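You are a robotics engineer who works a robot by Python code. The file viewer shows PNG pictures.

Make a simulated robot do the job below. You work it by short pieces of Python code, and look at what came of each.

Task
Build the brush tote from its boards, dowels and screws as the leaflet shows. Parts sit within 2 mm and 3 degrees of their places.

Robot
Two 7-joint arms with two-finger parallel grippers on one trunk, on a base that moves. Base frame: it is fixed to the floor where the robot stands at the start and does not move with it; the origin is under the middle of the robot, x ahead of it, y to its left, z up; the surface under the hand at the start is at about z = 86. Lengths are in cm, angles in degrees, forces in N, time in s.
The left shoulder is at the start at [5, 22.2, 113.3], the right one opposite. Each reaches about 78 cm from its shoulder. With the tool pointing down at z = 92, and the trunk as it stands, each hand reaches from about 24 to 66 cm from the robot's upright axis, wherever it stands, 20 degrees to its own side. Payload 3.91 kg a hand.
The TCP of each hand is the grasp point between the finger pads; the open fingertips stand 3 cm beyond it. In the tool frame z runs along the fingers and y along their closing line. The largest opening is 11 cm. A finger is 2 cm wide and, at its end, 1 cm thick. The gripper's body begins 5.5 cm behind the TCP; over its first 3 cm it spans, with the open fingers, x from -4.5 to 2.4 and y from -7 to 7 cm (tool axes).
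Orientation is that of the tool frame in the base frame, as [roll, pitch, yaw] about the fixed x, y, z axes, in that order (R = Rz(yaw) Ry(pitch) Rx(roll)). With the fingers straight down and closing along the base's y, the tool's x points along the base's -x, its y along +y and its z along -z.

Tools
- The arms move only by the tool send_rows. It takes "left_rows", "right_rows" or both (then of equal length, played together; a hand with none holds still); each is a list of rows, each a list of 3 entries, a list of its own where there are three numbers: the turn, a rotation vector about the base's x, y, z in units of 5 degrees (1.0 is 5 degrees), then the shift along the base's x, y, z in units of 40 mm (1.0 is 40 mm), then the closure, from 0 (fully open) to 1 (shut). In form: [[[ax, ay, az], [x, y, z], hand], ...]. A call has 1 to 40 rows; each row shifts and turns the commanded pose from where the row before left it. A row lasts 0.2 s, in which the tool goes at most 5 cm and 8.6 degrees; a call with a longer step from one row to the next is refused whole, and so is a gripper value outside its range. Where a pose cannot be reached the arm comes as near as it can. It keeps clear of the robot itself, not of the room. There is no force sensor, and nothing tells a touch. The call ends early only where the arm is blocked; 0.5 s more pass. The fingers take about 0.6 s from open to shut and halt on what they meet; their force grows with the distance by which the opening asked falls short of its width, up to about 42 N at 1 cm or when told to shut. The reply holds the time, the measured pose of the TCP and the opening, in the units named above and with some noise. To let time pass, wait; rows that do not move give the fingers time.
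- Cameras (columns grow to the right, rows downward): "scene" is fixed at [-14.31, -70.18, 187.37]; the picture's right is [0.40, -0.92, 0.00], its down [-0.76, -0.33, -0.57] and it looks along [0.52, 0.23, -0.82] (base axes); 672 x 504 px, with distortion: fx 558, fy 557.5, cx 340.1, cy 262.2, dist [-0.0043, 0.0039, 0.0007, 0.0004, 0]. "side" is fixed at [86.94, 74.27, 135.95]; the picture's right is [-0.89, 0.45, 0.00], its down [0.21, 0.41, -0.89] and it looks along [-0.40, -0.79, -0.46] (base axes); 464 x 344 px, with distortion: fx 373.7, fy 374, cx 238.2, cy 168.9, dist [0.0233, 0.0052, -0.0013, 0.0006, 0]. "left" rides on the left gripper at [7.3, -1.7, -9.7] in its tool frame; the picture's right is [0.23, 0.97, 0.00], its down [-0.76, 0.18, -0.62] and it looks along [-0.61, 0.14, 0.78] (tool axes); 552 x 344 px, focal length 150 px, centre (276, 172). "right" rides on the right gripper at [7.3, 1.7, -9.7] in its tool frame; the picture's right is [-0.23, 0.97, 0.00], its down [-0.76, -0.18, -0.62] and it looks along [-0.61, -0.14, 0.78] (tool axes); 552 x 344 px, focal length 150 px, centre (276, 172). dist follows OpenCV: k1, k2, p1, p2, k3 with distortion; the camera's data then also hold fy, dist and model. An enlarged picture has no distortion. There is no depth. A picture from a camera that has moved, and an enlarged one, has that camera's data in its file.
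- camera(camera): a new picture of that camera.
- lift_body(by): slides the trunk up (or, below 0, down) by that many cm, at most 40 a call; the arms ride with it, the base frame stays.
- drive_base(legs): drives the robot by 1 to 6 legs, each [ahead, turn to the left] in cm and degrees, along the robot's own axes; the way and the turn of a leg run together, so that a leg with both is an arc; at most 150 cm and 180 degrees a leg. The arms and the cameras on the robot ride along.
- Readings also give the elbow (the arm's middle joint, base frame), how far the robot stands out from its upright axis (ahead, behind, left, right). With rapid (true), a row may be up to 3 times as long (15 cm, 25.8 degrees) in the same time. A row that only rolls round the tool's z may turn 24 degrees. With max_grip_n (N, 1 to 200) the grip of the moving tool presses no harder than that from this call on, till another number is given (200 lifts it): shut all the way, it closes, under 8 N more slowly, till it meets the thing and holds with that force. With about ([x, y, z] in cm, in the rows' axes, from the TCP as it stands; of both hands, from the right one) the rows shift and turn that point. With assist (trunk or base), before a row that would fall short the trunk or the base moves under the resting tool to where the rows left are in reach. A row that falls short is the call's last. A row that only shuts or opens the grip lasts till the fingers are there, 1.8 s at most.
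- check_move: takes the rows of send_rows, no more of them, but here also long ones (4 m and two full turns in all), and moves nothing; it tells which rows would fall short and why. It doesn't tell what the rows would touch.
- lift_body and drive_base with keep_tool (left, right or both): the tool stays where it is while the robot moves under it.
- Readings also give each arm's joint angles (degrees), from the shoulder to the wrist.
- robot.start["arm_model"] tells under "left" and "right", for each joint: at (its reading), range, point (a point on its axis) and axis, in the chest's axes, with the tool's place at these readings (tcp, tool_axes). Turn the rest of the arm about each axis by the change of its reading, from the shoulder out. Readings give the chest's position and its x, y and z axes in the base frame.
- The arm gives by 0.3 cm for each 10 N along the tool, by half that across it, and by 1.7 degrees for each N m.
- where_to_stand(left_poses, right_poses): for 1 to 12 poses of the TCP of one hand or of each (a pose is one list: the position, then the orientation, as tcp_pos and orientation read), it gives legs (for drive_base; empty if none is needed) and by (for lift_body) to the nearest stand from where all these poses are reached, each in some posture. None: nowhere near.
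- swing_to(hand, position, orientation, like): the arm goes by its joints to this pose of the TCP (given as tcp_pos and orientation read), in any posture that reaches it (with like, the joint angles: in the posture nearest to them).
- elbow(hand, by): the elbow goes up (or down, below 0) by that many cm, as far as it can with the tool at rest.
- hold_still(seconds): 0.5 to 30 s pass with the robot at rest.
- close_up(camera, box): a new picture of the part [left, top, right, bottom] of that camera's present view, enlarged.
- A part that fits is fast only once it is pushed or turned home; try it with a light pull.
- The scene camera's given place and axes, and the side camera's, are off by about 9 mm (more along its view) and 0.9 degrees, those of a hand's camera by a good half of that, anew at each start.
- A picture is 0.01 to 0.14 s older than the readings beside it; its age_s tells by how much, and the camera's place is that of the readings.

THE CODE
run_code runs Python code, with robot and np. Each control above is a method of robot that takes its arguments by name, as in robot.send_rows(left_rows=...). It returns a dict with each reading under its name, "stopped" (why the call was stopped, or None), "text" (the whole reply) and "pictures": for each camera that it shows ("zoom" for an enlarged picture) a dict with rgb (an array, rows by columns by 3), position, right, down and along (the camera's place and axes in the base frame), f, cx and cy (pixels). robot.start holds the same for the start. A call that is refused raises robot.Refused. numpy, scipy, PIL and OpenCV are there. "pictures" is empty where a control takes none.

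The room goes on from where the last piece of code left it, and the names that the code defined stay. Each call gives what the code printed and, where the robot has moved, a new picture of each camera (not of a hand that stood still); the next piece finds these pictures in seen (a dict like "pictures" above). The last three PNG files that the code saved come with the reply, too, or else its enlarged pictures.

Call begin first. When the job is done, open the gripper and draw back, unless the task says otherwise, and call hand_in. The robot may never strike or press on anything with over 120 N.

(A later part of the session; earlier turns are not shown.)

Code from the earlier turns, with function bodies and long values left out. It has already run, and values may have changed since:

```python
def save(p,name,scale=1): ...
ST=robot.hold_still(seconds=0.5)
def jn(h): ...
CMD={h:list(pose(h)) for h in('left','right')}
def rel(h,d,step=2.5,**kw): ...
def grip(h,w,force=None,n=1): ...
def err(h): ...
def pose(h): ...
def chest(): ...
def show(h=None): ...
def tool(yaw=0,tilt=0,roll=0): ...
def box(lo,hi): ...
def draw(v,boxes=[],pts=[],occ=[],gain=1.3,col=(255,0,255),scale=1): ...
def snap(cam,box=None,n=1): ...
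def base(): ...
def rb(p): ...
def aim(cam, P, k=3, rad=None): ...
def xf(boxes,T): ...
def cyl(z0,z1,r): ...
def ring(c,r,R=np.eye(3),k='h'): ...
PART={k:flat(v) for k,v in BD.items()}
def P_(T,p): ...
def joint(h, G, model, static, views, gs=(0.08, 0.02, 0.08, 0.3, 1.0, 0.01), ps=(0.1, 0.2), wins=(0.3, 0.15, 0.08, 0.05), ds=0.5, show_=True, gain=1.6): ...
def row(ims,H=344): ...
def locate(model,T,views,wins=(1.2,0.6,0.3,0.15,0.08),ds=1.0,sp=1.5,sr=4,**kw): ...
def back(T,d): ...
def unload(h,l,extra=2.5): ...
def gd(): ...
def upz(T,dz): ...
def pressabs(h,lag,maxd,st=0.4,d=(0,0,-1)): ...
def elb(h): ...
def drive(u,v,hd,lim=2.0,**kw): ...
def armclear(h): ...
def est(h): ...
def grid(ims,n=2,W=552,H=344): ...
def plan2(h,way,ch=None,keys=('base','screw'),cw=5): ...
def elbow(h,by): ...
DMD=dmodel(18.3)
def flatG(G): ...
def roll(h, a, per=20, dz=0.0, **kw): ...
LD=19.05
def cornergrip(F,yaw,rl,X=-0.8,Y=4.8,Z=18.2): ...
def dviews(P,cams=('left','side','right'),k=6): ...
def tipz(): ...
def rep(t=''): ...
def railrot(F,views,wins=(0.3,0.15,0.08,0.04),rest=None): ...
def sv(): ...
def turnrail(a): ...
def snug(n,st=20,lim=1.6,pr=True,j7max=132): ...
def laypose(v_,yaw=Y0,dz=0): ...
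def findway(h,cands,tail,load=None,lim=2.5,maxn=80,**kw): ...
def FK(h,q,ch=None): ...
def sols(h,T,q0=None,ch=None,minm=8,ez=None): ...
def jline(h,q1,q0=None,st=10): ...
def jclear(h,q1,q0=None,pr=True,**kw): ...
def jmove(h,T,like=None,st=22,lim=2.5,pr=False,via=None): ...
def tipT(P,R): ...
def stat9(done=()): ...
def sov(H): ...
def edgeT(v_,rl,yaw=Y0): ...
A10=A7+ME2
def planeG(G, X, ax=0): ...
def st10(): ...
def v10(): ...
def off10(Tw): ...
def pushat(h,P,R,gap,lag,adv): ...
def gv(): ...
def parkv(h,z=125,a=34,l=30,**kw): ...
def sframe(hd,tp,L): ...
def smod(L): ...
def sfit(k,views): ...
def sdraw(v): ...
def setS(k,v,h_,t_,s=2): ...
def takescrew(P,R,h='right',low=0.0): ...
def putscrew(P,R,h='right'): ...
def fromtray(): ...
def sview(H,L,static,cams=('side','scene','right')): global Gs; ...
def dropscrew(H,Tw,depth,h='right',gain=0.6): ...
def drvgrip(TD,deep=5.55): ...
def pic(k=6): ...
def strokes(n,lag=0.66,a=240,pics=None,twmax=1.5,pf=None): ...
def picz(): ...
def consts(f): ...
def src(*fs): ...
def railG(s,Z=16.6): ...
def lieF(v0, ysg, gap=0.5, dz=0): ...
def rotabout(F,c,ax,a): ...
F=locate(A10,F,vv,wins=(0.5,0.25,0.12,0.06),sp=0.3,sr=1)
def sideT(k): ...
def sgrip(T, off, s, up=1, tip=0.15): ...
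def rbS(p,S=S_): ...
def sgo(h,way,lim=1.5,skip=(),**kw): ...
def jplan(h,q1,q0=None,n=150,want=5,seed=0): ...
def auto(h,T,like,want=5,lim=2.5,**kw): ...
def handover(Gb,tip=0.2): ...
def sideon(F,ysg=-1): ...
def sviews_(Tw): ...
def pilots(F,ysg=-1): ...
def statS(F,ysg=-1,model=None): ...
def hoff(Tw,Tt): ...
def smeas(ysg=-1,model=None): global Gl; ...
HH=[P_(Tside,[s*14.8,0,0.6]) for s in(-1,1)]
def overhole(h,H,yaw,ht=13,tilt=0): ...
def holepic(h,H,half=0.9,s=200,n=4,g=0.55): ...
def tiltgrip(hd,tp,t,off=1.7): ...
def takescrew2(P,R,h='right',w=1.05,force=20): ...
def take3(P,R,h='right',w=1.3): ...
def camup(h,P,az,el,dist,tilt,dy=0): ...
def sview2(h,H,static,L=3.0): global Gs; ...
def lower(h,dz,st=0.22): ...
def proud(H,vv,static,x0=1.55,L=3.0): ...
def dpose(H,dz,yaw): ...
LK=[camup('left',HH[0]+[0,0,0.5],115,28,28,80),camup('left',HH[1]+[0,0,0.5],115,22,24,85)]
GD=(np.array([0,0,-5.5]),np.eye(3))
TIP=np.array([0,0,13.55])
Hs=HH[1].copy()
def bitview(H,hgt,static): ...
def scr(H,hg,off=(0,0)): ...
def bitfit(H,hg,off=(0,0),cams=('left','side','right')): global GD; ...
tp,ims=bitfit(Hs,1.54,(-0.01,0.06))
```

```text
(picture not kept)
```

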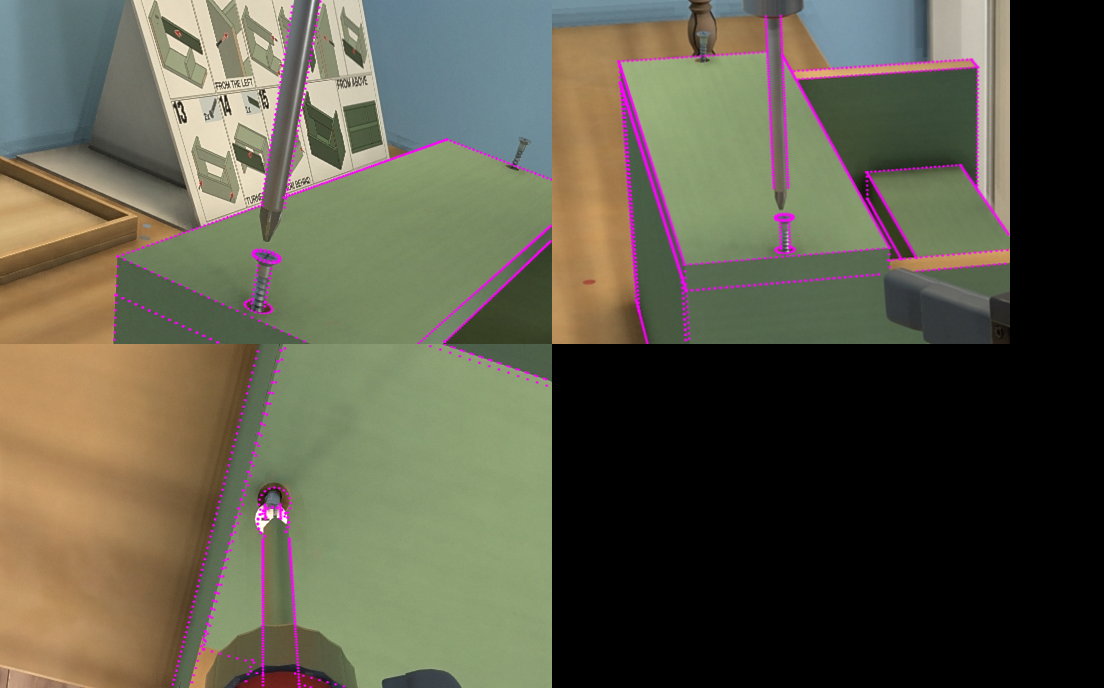

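```python
Hs=tipz()-(tp-HH[1]); rep('before')
rel('right',[-0.07,0.0,-0.25],step=0.3,free=False); rep()
log=pressabs('right',0.3,1.0,st=0.15); rep('pressed')
ims=[pic()]
print(jn('right')[6])
roll('right',45,per=8); rep('45'); roll('right',45,per=8); rep('90'); ims.append(pic())
save(row(ims),'a.png')
```

```text
before J7 40 tip [0.07 0.02 1.93] lag -0.03 rot [-0.1  0.1  0.1] L [-0.   0.  -0.   0.2  0.1 -0. ] w 3.05 
 J7 40 tip [0.18 0.03 1.84] lag 0.13 rot [-0.   0.1  0.1] L [-0.   0.  -0.   0.1  0.  -0. ] w 3.05 
 (adv,lag) 0.24,0.04 0.39,0.04 0.46,0.12 0.47,0.26 0.47,0.40
pressed J7 40 tip [-0.05  0.07  1.37] lag 0.40 rot [0.  0.  0.1] L [ 0.1 -0.   0.1  0.  -0.1  0.2] w 3.05 
40.5
45 J7 86 tip [0.11 0.15 1.32] lag 0.35 rot [ 0.2 -0.1 -0. ] L [ 0.1 -0.   0.1  0.1 -0.   0.2] w 3.05 
90 J7 131 tip [0.13 0.17 1.29] lag 0.32 rot [ 0.1 -0.3  0.1] L [ 0.1 -0.   0.1  0.1 -0.  -0. ] w 3.05
at 2576 s; pictures: scene, right, side, t.png, a.png
```

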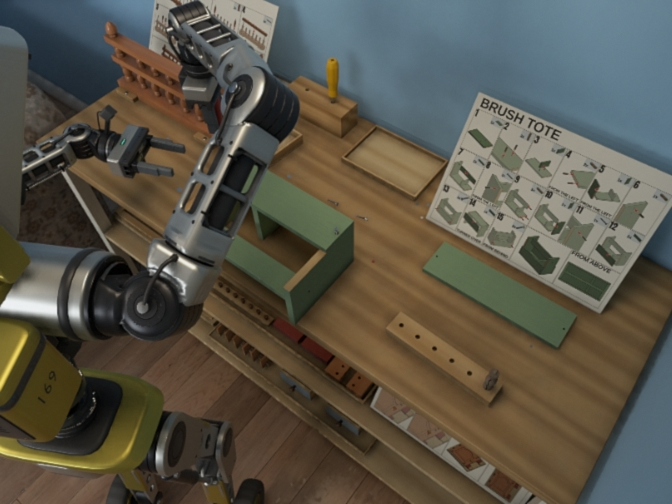

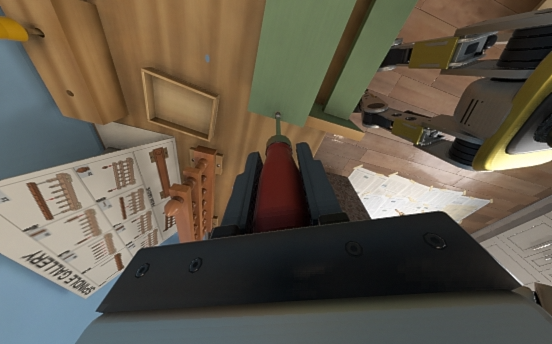

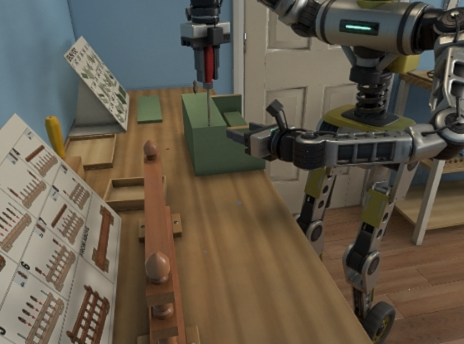

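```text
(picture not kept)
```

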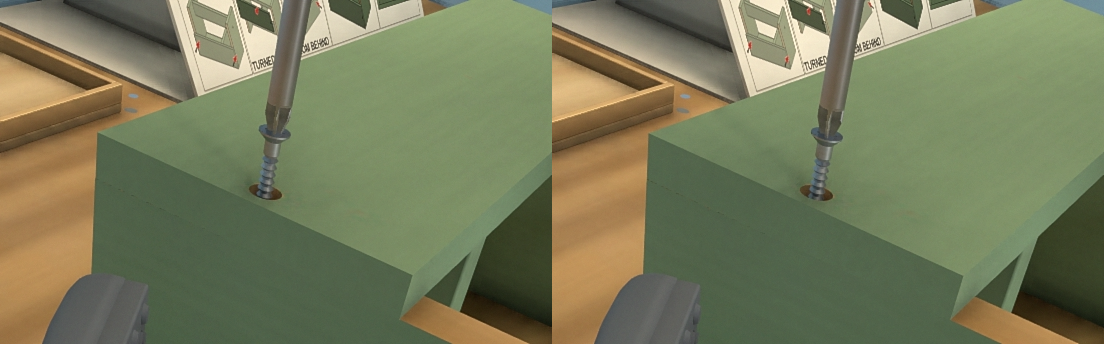

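```python
rel('right',[-0.08,-0.08,-0.28],step=0.2,free=False,tol=3,check=False); rep()
pics=[]
strokes(3,lag=0.62,a=230,pics=pics)
pics.append(draw(aim('side',Hs+[0,0,0.6],6),gain=1.6))
save(row(pics),'a.png')
```

```text
J7 131 tip [0.08 0.07 1.28] lag 0.59 rot [ 0.5 -0.5  0.1] L [ 0.1 -0.   0.1  0.2 -0.   0.2] w 3.05 
 J7 131 tip [0.14 0.18 1.3 ] lag 0.72 rot [ 0.5 -0.3  0.3] L [ 0.1 -0.   0.1  0.2  0.  -0. ] w 3.05 
 J7 132 tip [0.23 0.18 1.04] lag 0.58 rot [ 0.2 -0.7  0.4] L [ 0.1 -0.   0.1  0.  -0.1  0.1] w 3.05 
 J7 132 tip [0.23 0.12 0.97] lag 0.62 rot [ 0.5 -0.5  0.3] L [-0.2  0.   0.2  0.1 -0.  -0.1] w 3.05
at 2598 s; pictures: scene, right, side, t.png, a.png
```

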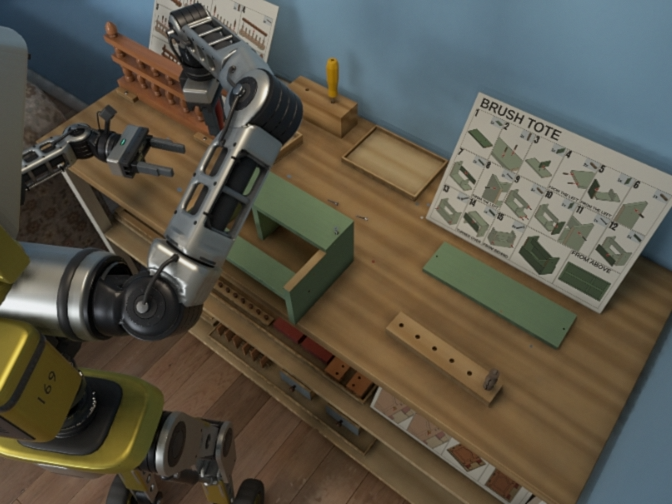

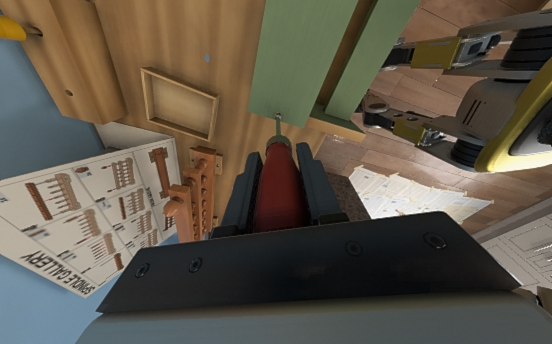

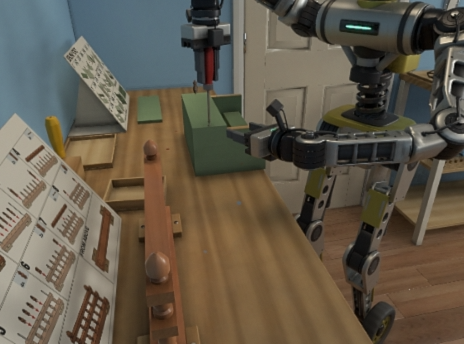

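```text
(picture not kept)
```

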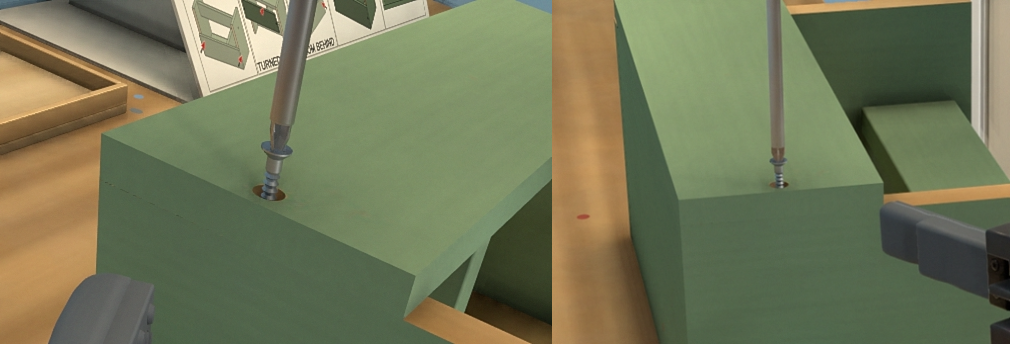

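```python
def sideload(): return (P_(pose('right'),TIP)-P_(CMD['right'],TIP))[:2]
def drivein(zstop,n=14,lag=0.64,a=230,pics=None):
    for k in range(n):
        s0=sideload(); roll('right',-a,per=15); s=(s0+sideload())/2; l=err('right')[0][2]
        d=np.r_[np.where(np.abs(s)>0.06,0.5*s,0), -np.clip(lag-l,-0.15,0.2)*0.7 if abs(lag-l)>0.13 else 0]
        if np.abs(d).max()>0: rel('right',d,free=False,tol=3,check=False)
        roll('right',a,per=15,dz=a*0.18/360); rep(str(s.round(2))); e=err('right')
        if pics is not None and k%3==2: pics.append(pic())
        if (tipz()-Hs)[2]<zstop: break
        if e[1][2]>1.5 or e[0][2]<0.2 or e[0][2]>1.15 or ST['stopped']: print('stop');break
pics=[]; drivein(0.1,pics=pics); pics.append(pic()); pics.append(draw(aim('side',Hs+[0,0,0.6],6),gain=1.6)); save(grid(pics),'a.png')
```

```text
[0.2 0.1] J7 132 tip [0.19 0.   0.92] lag 0.69 rot [ 0.2 -0.3  0.6] L [-0.2  0.   0.2  0.1 -0.1 -0.1] w 3.05 
[ 0.1  -0.06] J7 132 tip [0.19 0.04 0.76] lag 0.64 rot [ 0.2 -0.1  0.5] L [-0.2  0.   0.2  0.1 -0.1 -0. ] w 3.05 
[-0.01  0.02] J7 132 tip [0.13 0.16 0.63] lag 0.63 rot [0.1 0.1 0.8] L [-0.2  0.   0.3  0.1 -0.1 -0. ] w 3.06 
[0.01 0.11] J7 132 tip [0.26 0.03 0.44] lag 0.55 rot [-0.1 -0.1  0.6] L [-0.2  0.   0.2  0.1 -0.1  0.1] w 3.06 
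[ 0.06 -0.03] J7 132 tip [ 0.22 -0.14  0.29] lag 0.52 rot [-0.4 -0.5  0.5] L [-0.2  0.   0.2  0.1 -0.1 -0. ] w 2.89 
[-0.08 -0.05] J7 132 tip [0.23 0.09 0.27] lag 0.61 rot [-0.  -0.4  0.7] L [-0.2  0.   0.3  0.2 -0.1  0.1] w 2.68 
[0.01 0.06] J7 132 tip [0.12 0.06 0.14] lag 0.60 rot [-0.1 -0.3  0.8] L [-0.2  0.   0.3  0.1 -0.1 -0. ] w 2.68 
[-0.06  0.02] J7 133 tip [0.1  0.14 0.04] lag 0.61 rot [-0.  -0.7  0.9] L [-0.2  0.   0.3  0.  -0.1  0.1] w 2.68
at 2658 s; pictures: scene, right, side, t.png, a.png
```

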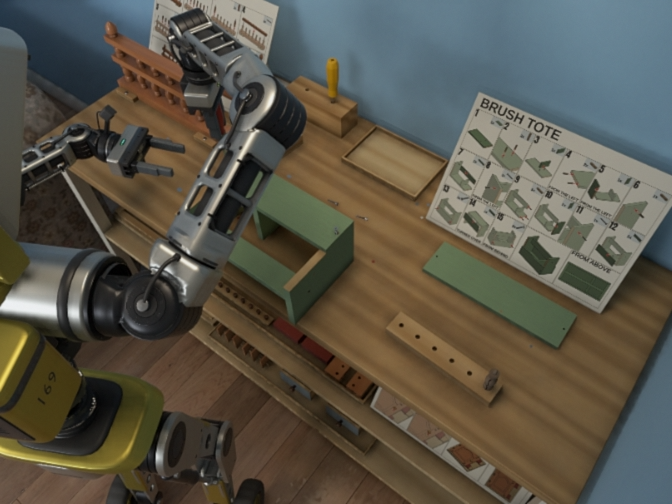

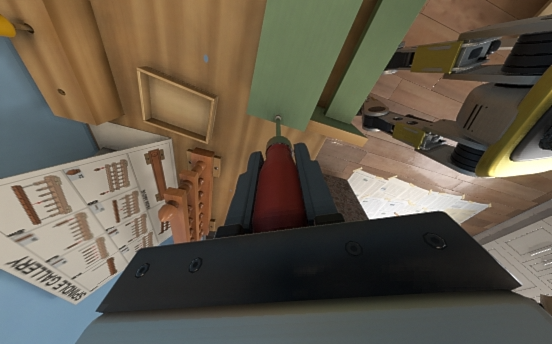

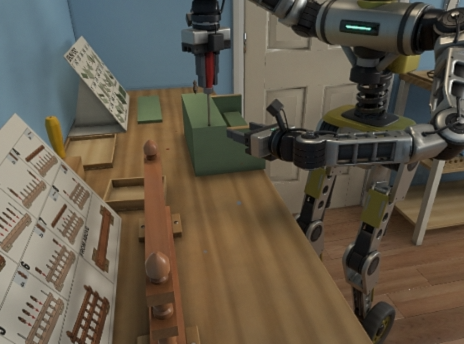

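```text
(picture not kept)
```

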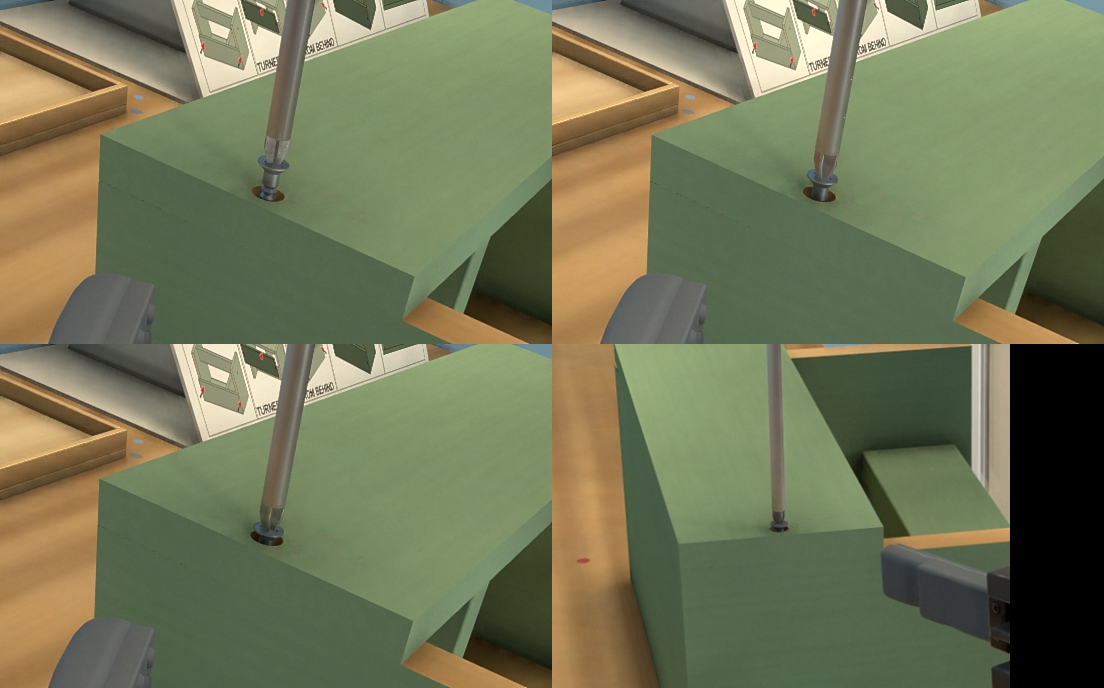

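```python
Hs1=Hs.copy(); XY1=P_(pose('right'),TIP)[:2]
unload('right',0.6,3); roll('right',-100,per=20)
PART['screw']=[box(HH[0]-[0.5,0.5,0],HH[0]+[0.5,0.5,1.7])]
Hs=HH[0].copy()
sgo('right',[dpose(HH[1],6,28),dpose(Hs,6,28),dpose(Hs+[-0.1,0.05,0],2.8,28)],lim=0.8)
LK[0]=camup('left',HH[0]+[0,0,0.5],118,29,28,80)
sgo('left',[upz(LK[1],7),upz(LK[0],4),LK[0]],lim=1.8); print(armclear('left'))
tp,ims=bitfit(Hs,1.56,(-0.07,0.09)); save(grid(ims),'a.png')
```

```text
near right {'screw': 1.1}
right [ 53.06 -29.01 116.28] err [-0.05 -0.02 -0.26] [-0.1 -0.1 -0.2] w 2.68 q [ 130   79 -110  104  -78  107   26]
left [ 44.21 -15.46 106.08] err [0.04 0.03 0.1 ] [-0.   0.1  0.1] w 5.98 q [  79    4 -103   93  -63   -3  -38]
(np.float64(5.3), 'base')
 joint n 590 med 0.008 hand [ 0.1  -0.01 -0.06 -0.03 -0.01  0.06] grasp [ 0.    0.    0.    0.03 -0.12  0.  ]
 tip-head [-0.01 -0.1   0.98] lean [-0.  -0.2]
at 2668 s; pictures: scene, right, left, side, t.png, a.png
```

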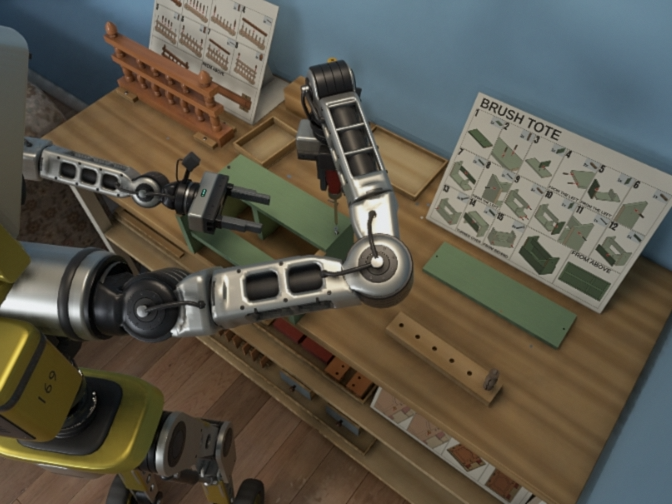

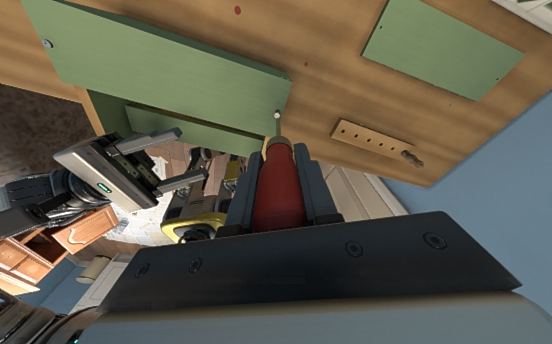

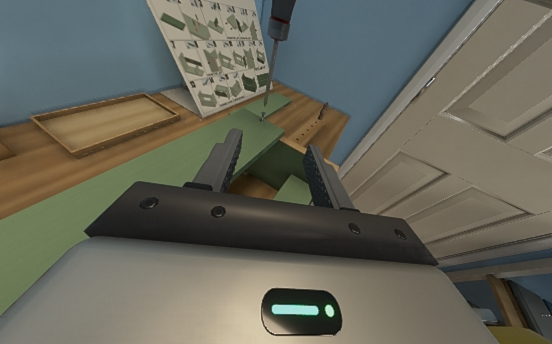

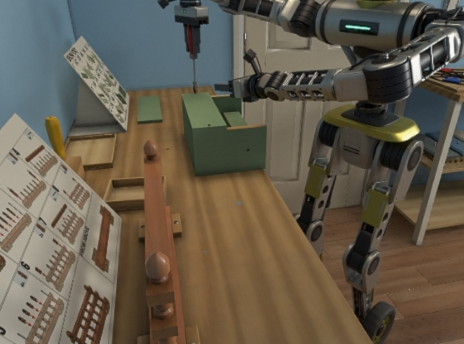

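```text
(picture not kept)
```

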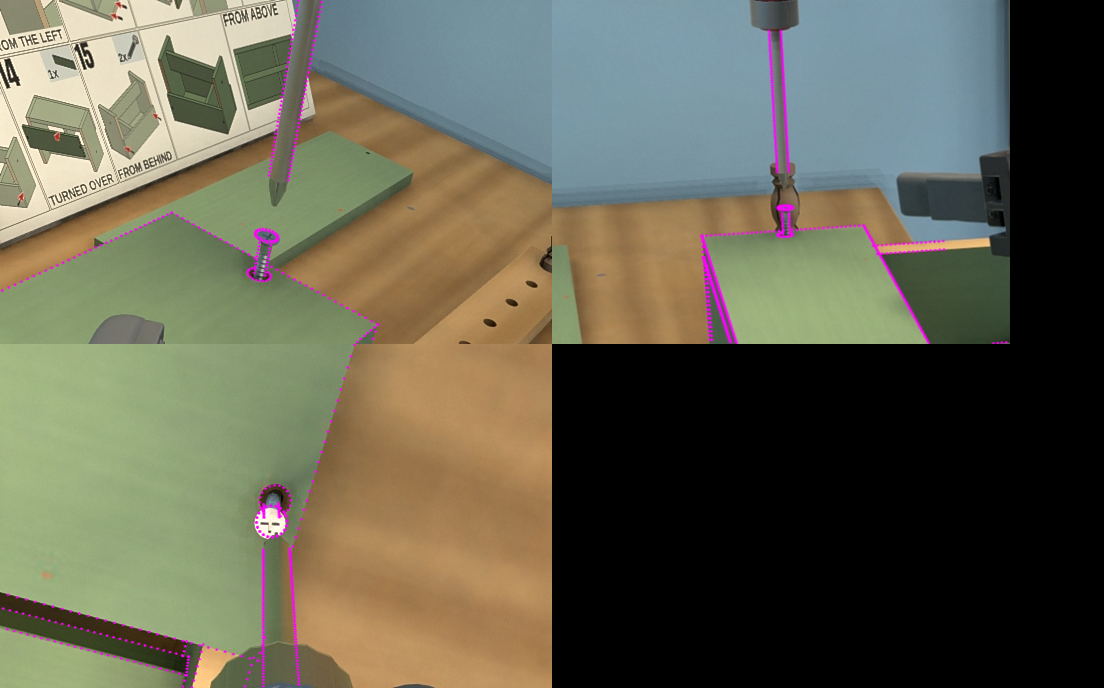

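```python
def engage(H,hg,off,tp,gain=0.8):
    global Hs
    d=H+[off[0],off[1],hg+0.25]-tp; rel('right',[gain*d[0],gain*d[1],d[2]],step=0.35,free=False)
    tp,ims=bitfit(H,hg,off); Hs=tipz()-(tp-H); d=H+[off[0],off[1],hg]-tp
    rel('right',[gain*d[0],gain*d[1],d[2]+0.05],step=0.25,free=False); rep()
    l0=min(err('right')[0][2],0.1)
    pressabs('right',0.32+l0,1.0,st=0.15); rep('pressed'); ims=[ims[0],pic()]
    a=min(131-jn('right')[6],110); roll('right',a/2,per=8); rep('half'); roll('right',a/2,per=8); rep('full'); ims.append(pic())
    return ims
ims=engage(HH[0],1.56,(-0.07,0.09),tp); save(grid(ims),'a.png')
```

```text
joint n 549 med 0.006 hand [ 0.09 -0.02 -0.02 -0.03  0.19  0.13] grasp [-0.02 -0.02 -0.    0.03  0.01 -0.  ]
 tip-head [-0.04  0.03  0.27] lean [-0.1 -0.1]
 J7 26 tip [-0.18  0.09  1.62] lag -0.26 rot [-0.2  0.  -0.2] L [ 0.1  0.   0.1 -0.1  0.1  0.2] w 2.68 
 (adv,lag) 0.10,-0.21 0.28,-0.24 0.36,-0.17 0.36,-0.02 0.37,0.12
pressed J7 26 tip [-0.04  0.    1.25] lag 0.12 rot [-0.1 -0.2 -0.1] L [0.  0.1 0.1 0.  0.1 0.2] w 2.68 
half J7 79 tip [ 0.04 -0.06  1.23] lag 0.10 rot [-0.3 -0.4  0.1] L [0.  0.1 0.1 0.  0.1 0.2] w 2.68 
full J7 131 tip [-0.02 -0.06  1.22] lag 0.09 rot [-0.4 -0.4  0.2] L [-0.   0.1  0.1  0.   0.1  0.1] w 2.68
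at 2675 s; pictures: scene, right, side, t.png, a.png
```

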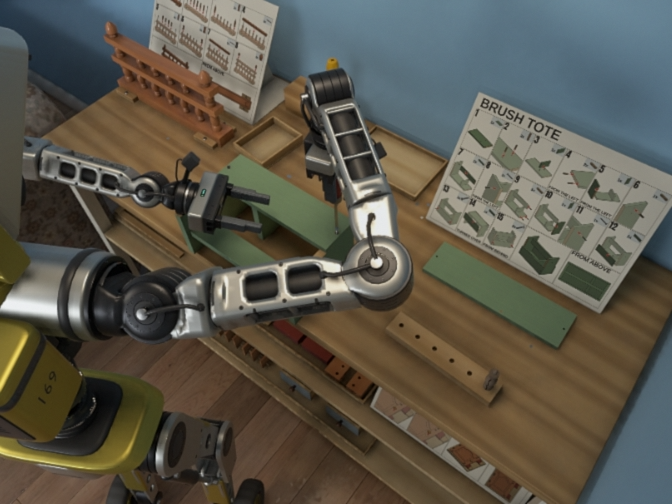

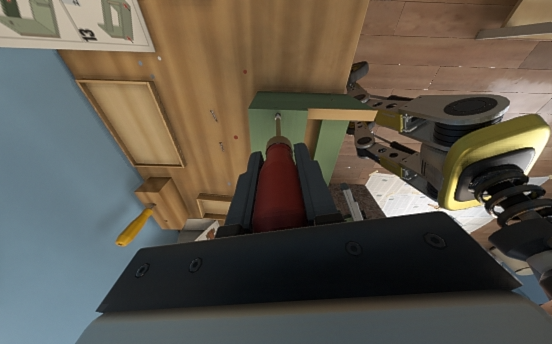

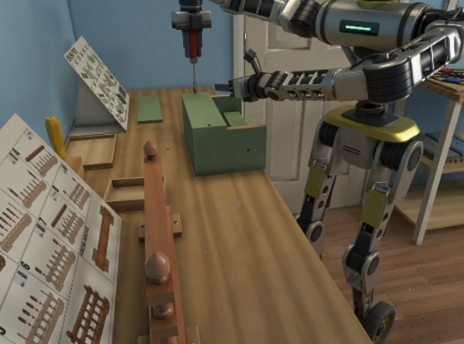

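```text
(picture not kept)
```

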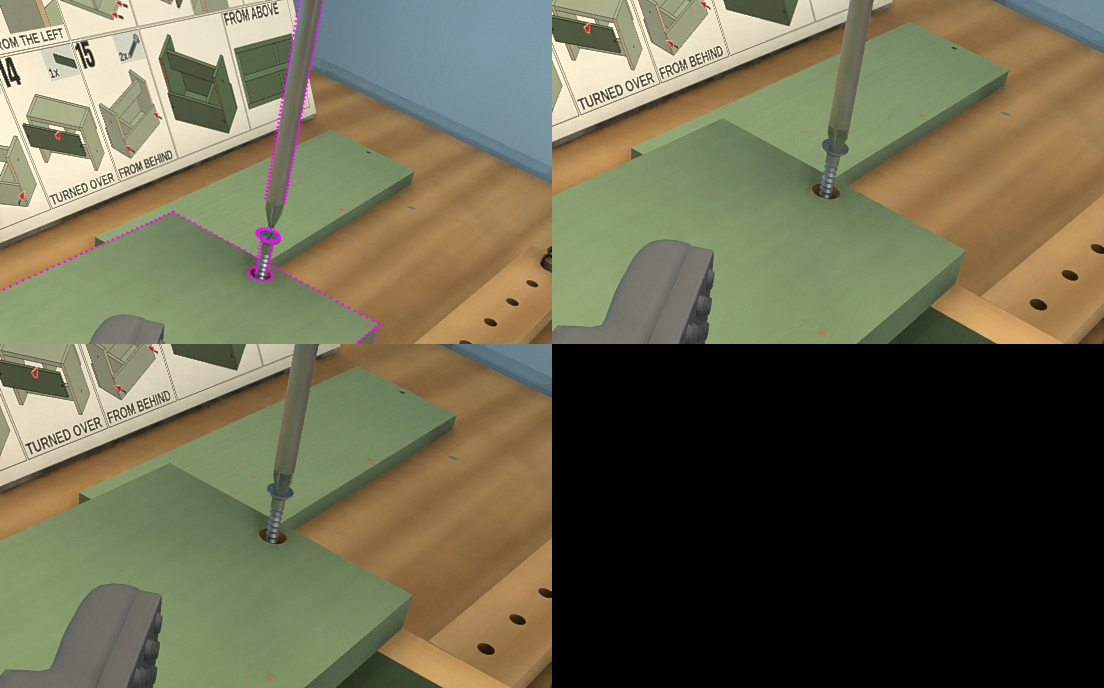

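```python
CMD['right'][0]=CMD['right'][0]+np.array([0,0,-0.22])
rel('right',[0,0,-0.3],step=0.2,free=False,tol=3,check=False); rep()
pics=[]; drivein(-0.12,pics=pics); pics=pics[-2:]+[pic(),draw(aim('scene',Hs+[0,0,0.6],6),gain=1.6)]; save(grid(pics),'a.png')
```

```text
J7 131 tip [-0.03 -0.04  1.22] lag 0.61 rot [-0.4 -0.4  0.1] L [ 0.1 -0.   0.2  0.   0.1  0.1] w 2.68 
[ 0.03 -0.09] J7 130 tip [ 0.19 -0.06  1.11] lag 0.61 rot [-0.4 -0.5  0.4] L [0.  0.  0.2 0.1 0.1 0.1] w 2.68 
[ 0.14 -0.09] J7 130 tip [-0.06 -0.08  0.97] lag 0.59 rot [-0.5 -0.4  0.6] L [-0.1  0.2  0.2  0.2  0.1  0.1] w 2.68 
[-0.02 -0.03] J7 130 tip [-0.04  0.02  0.84] lag 0.66 rot [ 0.  -0.3  0.6] L [-0.1  0.2  0.2  0.1  0.1  0.1] w 2.68 
[-0.06  0.04] J7 131 tip [ 0.01 -0.02  0.71] lag 0.65 rot [-0.6 -0.4  0.5] L [-0.1  0.2  0.2 -0.   0.1  0.1] w 2.68 
[-0.01  0.02] J7 131 tip [-0.   -0.13  0.59] lag 0.64 rot [-0.4 -0.5  0.6] L [-0.1  0.2  0.2 -0.1 -0.   0.2] w 2.68 
[-0.06 -0.07] J7 131 tip [-0.03 -0.02  0.47] lag 0.64 rot [-0.2 -0.3  0.6] L [-0.2  0.2  0.2 -0.   0.   0.1] w 2.68 
[-0.08  0.09] J7 131 tip [ 0.14 -0.07  0.46] lag 0.74 rot [-0.5 -0.5  0.7] L [-0.1  0.2  0.2 -0.   0.   0.1] w 2.68 
[0.11 0.02] J7 131 tip [ 0.07 -0.04  0.35] lag 0.75 rot [-0.4 -0.5  0.6] L [-0.2  0.2  0.2 -0.   0.   0.1] w 2.68 
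[-0.02 -0.08] J7 131 tip [0.05 0.03 0.18] lag 0.69 rot [-0.2 -0.7  0.4] L [-0.1  0.1  0.1 -0.   0.   0.1] w 2.68 
[-0.01  0.11] J7 131 tip [ 0.04 -0.16  0.05] lag 0.68 rot [-0.3 -0.7  0.5] L [-0.1  0.1  0.1  0.1  0.1 -0. ] w 2.68 
[-0.02 -0.11] J7 131 tip [ 0.01 -0.13 -0.01] lag 0.73 rot [-0.3 -0.6  0.8] L [-0.1  0.1  0.1  0.1  0.1  0.2] w 2.68 
[-0.05 -0.03] J7 131 tip [ 0.07 -0.04 -0.11] lag 0.75 rot [-0.1 -0.5  0.8] L [-0.1  0.1  0.1  0.1  0.1  0.1] w 2.68 
[-0.01  0.06] J7 131 tip [ 0.02 -0.18 -0.12] lag 0.85 rot [ 0.  -0.7  0.8] L [-0.1 -0.   0.2 -0.1 -0.1  0.4] w 2.68 
[-0.05 -0.1 ] J7 131 tip [ 0.1   0.15 -0.06] lag 1.03 rot [ 0.4 -0.7  0.1] L [-0.1  0.1  0.1 -0.   0.   0.2] w 2.73
at 2779 s; pictures: scene, right, side, t.png, a.png
```

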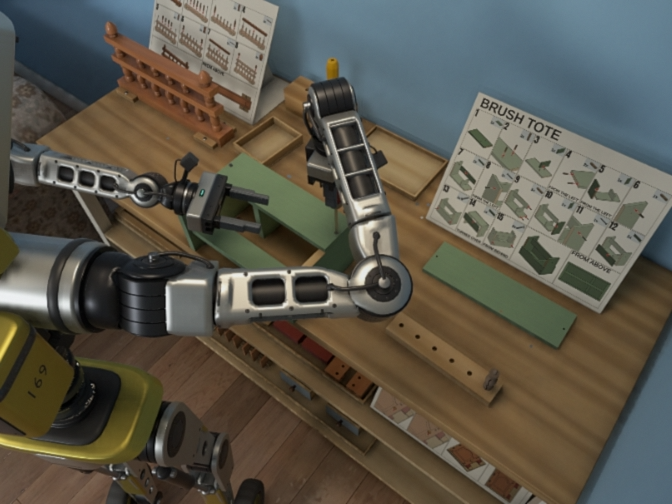

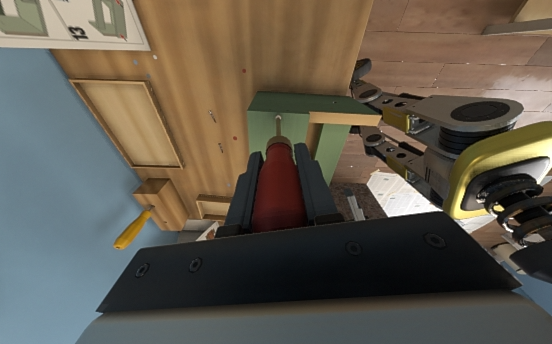

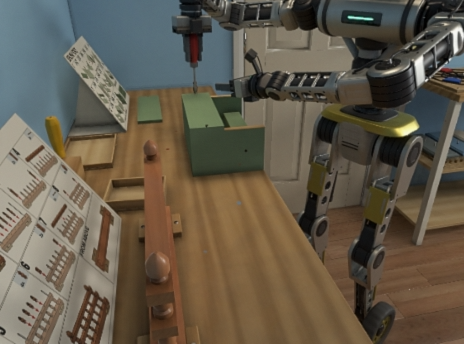

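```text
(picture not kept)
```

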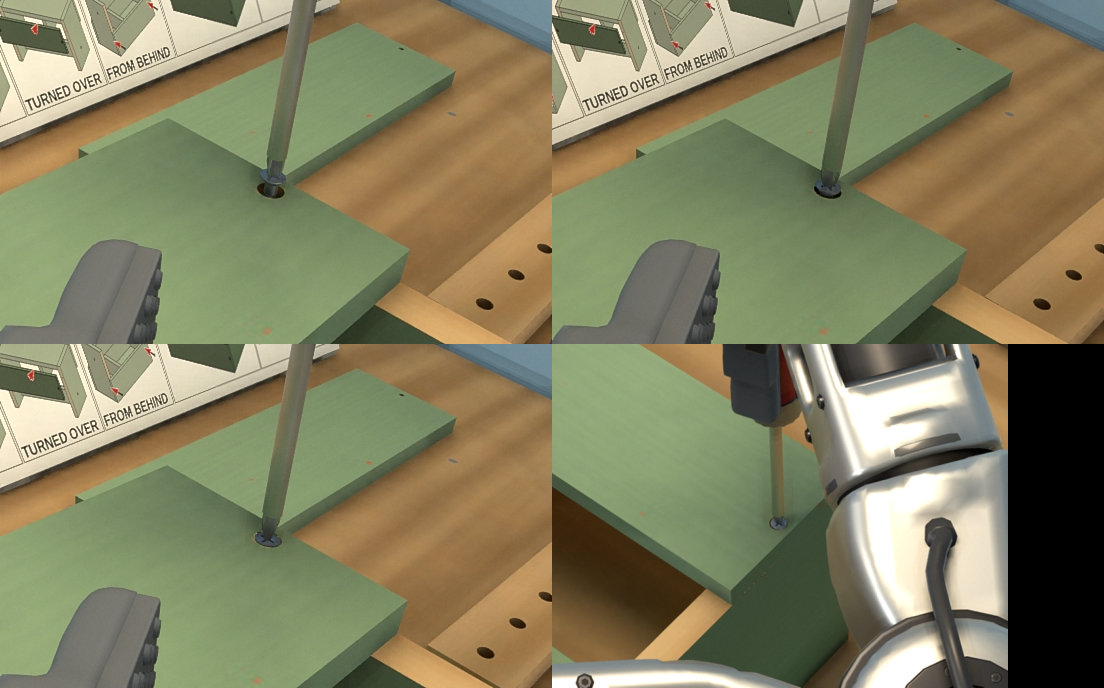

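```python
unload('right',0.95,2.5); show(); print(chest()[0])
roll('right',-100,per=20)
AS1=A10+[box([-1.6,-7.7,0],[29.6,-6.5,9])]
vv=[snap('right'),aim('left',HH[0],3),aim('scene',P_(F,[14,0,10]),3),aim('side',P_(F,[14,0,10]),3)]
F2=locate(AS1,F,vv,wins=(0.8,0.4,0.2,0.1,0.06),sp=0.5,sr=2)
save(grid([draw(v,xf(AS1,F2)) for v in vv]),'a.png')
Hn=P_(F2,[-0.8,-7.7,4.5])
save(row([draw(aim('left',Hn,6),gain=1.6,scale=3)[366:666,628:1028],draw(aim('right',Hn,6),gain=1.3,scale=3)[366:666,628:1028]],400),'b.png')
```

```text
left [ 44.3  -15.46 106.03] err [0.12 0.03 0.05] [-0.1  0.1 -0. ] w 5.98 q [  75    4 -101   92  -63   -2  -42]
right [ 53.38 -29.08 115.68] err [ 0.12  0.02 -0.48] [-0.2 -0.   0.1] w 2.69 q [ 71  77 -46 106 -87 116 132]
[  1.629 -10.353 123.5  ]
 fit [ 0.36   0.196 -1.451] n 615 med 0.036 sd [0.   0.01 0.02]
at 2782 s; pictures: scene, right, side, a.png, t.png, b.png
```

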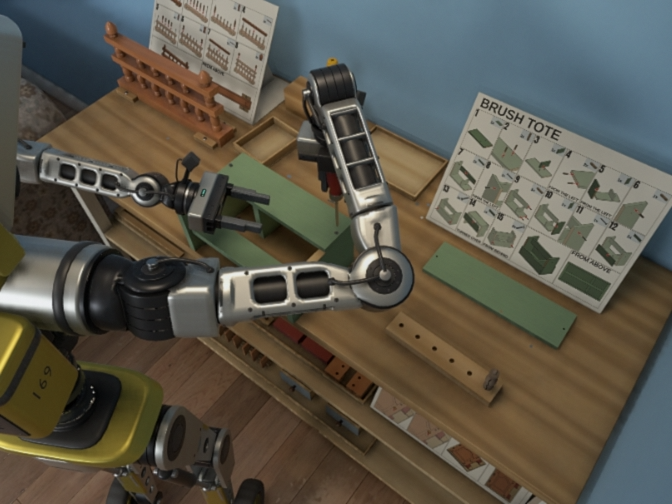

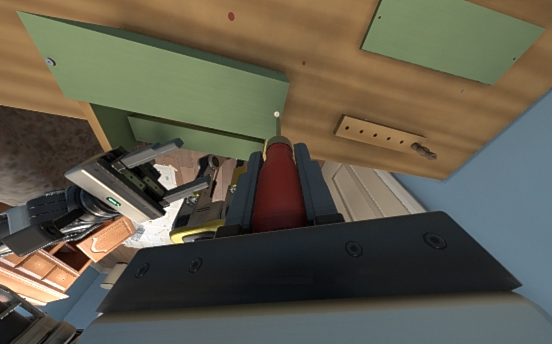

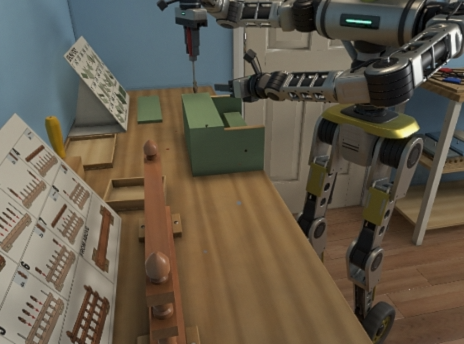

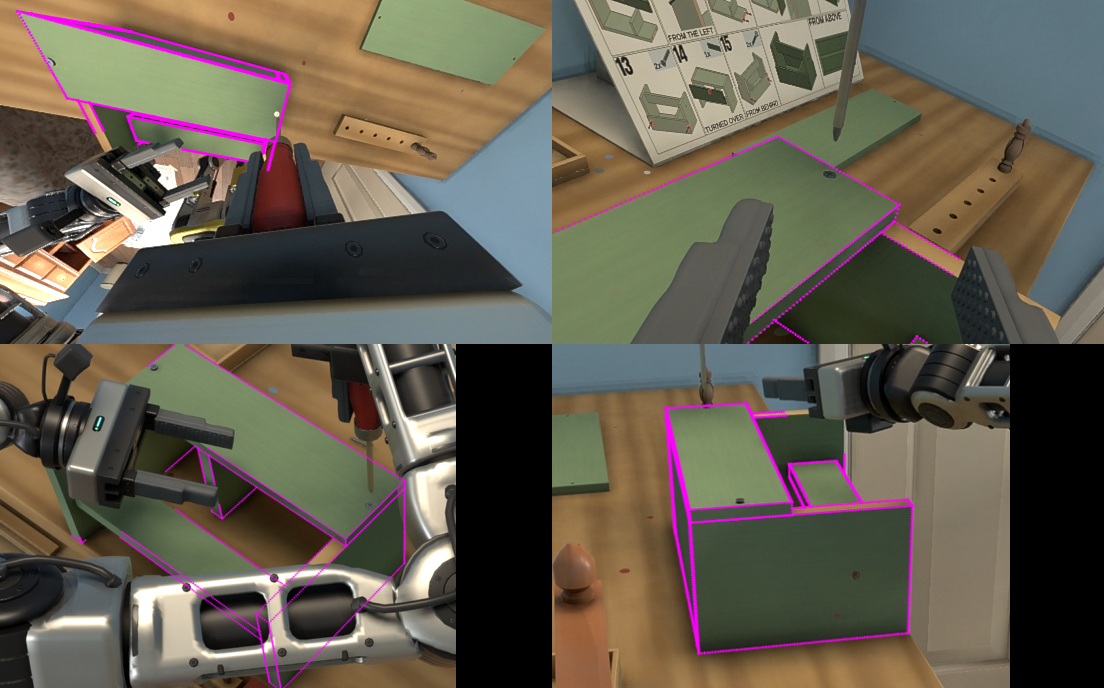

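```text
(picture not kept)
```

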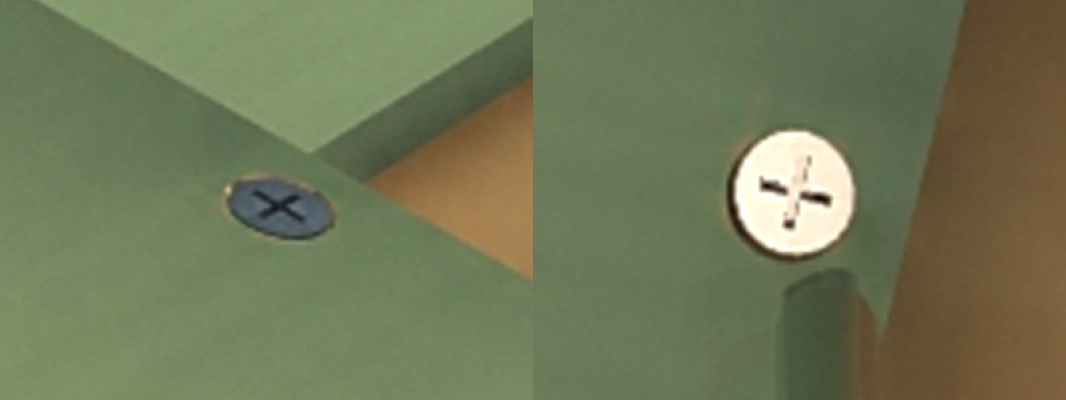

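```python
F=F2; Tside=sideon(F); HH=[P_(Tside,[s*14.8,0,0.6]) for s in(-1,1)]; PART['base']=xf(AS1,F); PART.pop('screw')
print(elb('right')); elbow('right',18); print(elb('right')); show('right'); print(chest()[0])
LK[1]=camup('left',HH[1]+[0,0,0.5],115,22,24,85)
sgo('left',[upz(CMD['left'],3),upz(LK[1],7),LK[1]],lim=1.8)
sgo('right',[dpose(HH[0],4,28),dpose(HH[1],4,28),dpose(HH[1]+[-0.05,0,0],1.3,28)],lim=0.8); print(elb('right'))
tp,ims=bitfit(HH[1],0.33); save(grid(ims),'a.png')
```

```text
[ 36.67  -49.394 122.03 ]
elbow [ 34.2 -50.5 130.9] [ 156.   76. -145.  106.  -74.   96.   29.] (np.float64(26.2), 'base')
[ 34.162 -50.462 130.92 ]
right [ 53.23 -29.02 115.52] err [0. 0. 0.] [0. 0. 0.] w 2.68 q [ 156   76 -145  106  -74   96   29]
[  1.505 -10.298 123.68 ]
left [ 47.14  11.98 102.15] err [-0.15 -0.01  0.02] [-0.  -0.1  0.1] w 5.98 q [ 50  23 -57  68 -44  58 -89]
near right {'base': 1.4}
right [ 54.39   0.64 115.15] err [-0.03 -0.01  0.02] [0.1 0.  0.1] w 2.65 q [ 123   24 -120   75  -57   84   41]
[ 42.602 -25.883 136.11 ]
 joint n 1082 med 0.010 hand [ 0.16  0.08  0.04 -0.15 -0.06 -0.05] grasp [-0.03  0.01  0.    0.03 -0.22  0.  ]
 tip-head [-0.02 -0.    1.08] lean [-0.2 -0.2]
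at 2792 s; pictures: scene, right, left, side, t.png, a.png
```

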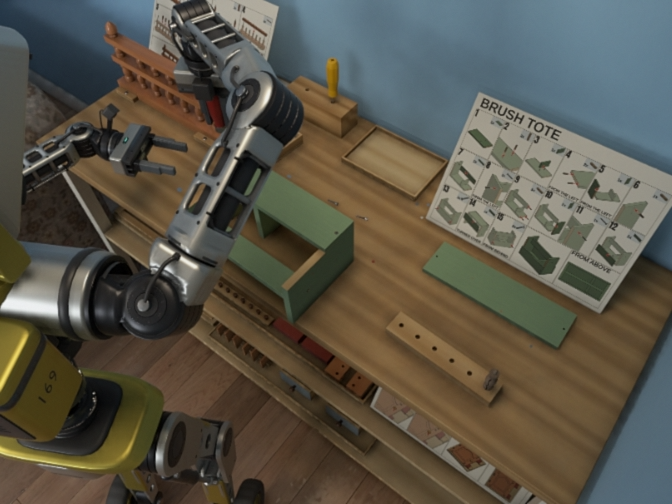

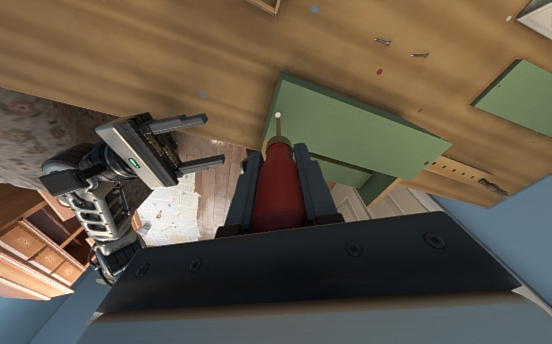

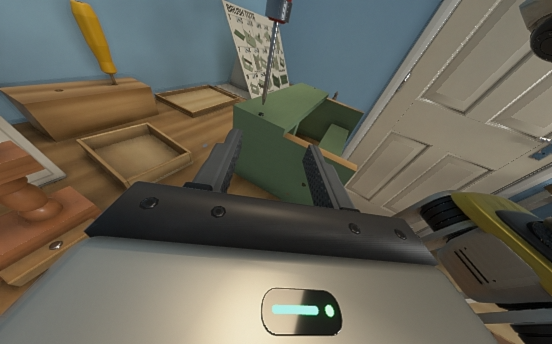

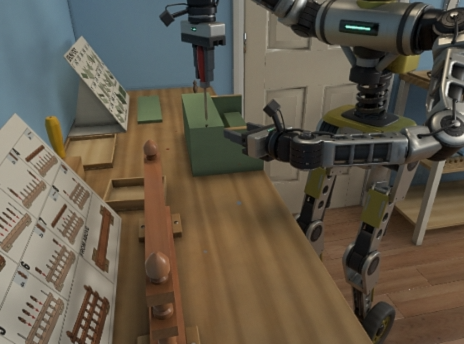

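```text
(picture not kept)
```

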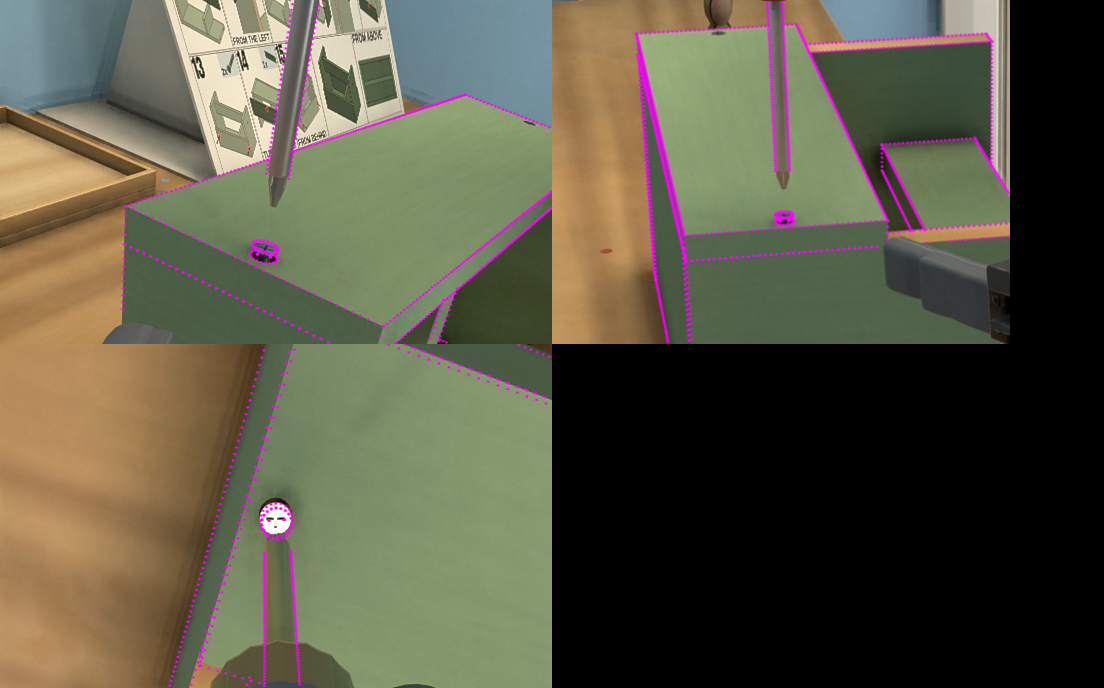

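```python
ims=engage(HH[1],0.33,(0,0),tp)
rel('right',[0,0,-(0.68-err('right')[0][2])],step=0.2,free=False,tol=3,check=False); rep()
drivein(-0.5,n=1); ims=[ims[2],picz()]
o=snug(10,st=22,lim=1.3); rep(); ims.append(picz())
save(row(ims),'a.png')
```

```text
joint n 1075 med 0.012 hand [ 0.03  0.02  0.05  0.02 -0.04 -0.15] grasp [-0.04  0.   -0.    0.03 -0.22  0.  ]
 tip-head [ 0.02 -0.12  0.29] lean [-0.2  0. ]
 J7 41 tip [-0.19 -0.05  0.48] lag 0.16 rot [0.1 0.1 0.1] L [-0.1 -0.   0.   0.1 -0.1 -0. ] w 2.65 
 (adv,lag) 0.32,-0.01 0.39,0.07 0.39,0.22 0.39,0.37 0.39,0.52
pressed J7 42 tip [-0.16  0.01  0.09] lag 0.52 rot [-0.  -0.2 -0. ] L [-0.2 -0.1  0.   0.  -0.2 -0. ] w 2.65 
half J7 85 tip [-0.16  0.06  0.09] lag 0.52 rot [ 0.2 -0.1  0.2] L [-0.2 -0.1  0.   0.  -0.2 -0. ] w 2.65 
full J7 129 tip [-0.19  0.04 -0.02] lag 0.41 rot [-0.  -0.5  0.7] L [-0.2 -0.1 -0.  -0.  -0.1 -0. ] w 2.65 
 J7 129 tip [-0.18  0.03 -0.07] lag 0.63 rot [ 0.1 -0.4  0.7] L [-0.2 -0.1  0.1  0.  -0.2  0.1] w 2.65 
[ 0.01 -0.08] J7 129 tip [-0.18  0.06 -0.08] lag 0.73 rot [ 0.2 -0.5  1.1] L [-0.2 -0.1  0.   0.  -0.2  0.1] w 2.65 
0.9,0.72 0.9,0.72 1.0,0.72 0.9,0.67 1.0,0.67 1.1,0.67 0.9,0.67 1.3,0.67 0.9,0.68 1.0,0.72
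 J7 -46 tip [-0.1   0.06 -0.21] lag 0.71 rot [ 0.  -0.1  1. ] L [-0.2 -0.1  0.   0.1 -0.1 -0.3] w 2.65
at 2823 s; pictures: scene, right, side, t.png, a.png
```

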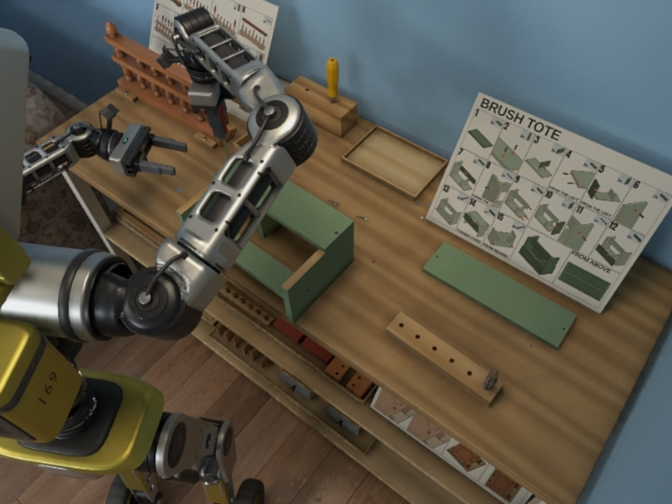

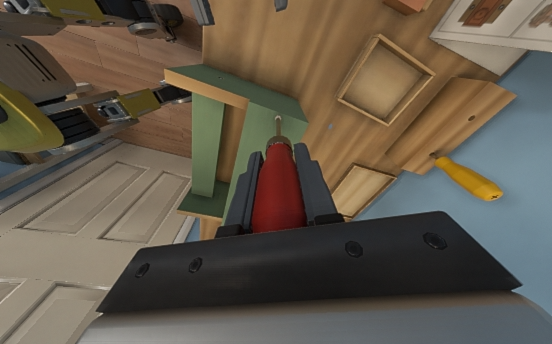

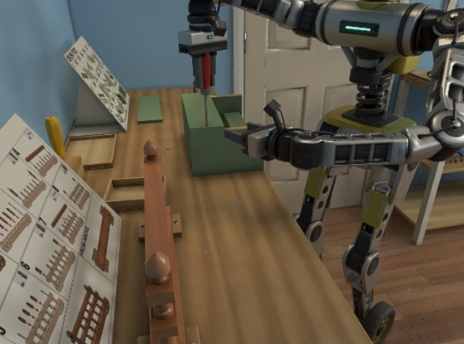

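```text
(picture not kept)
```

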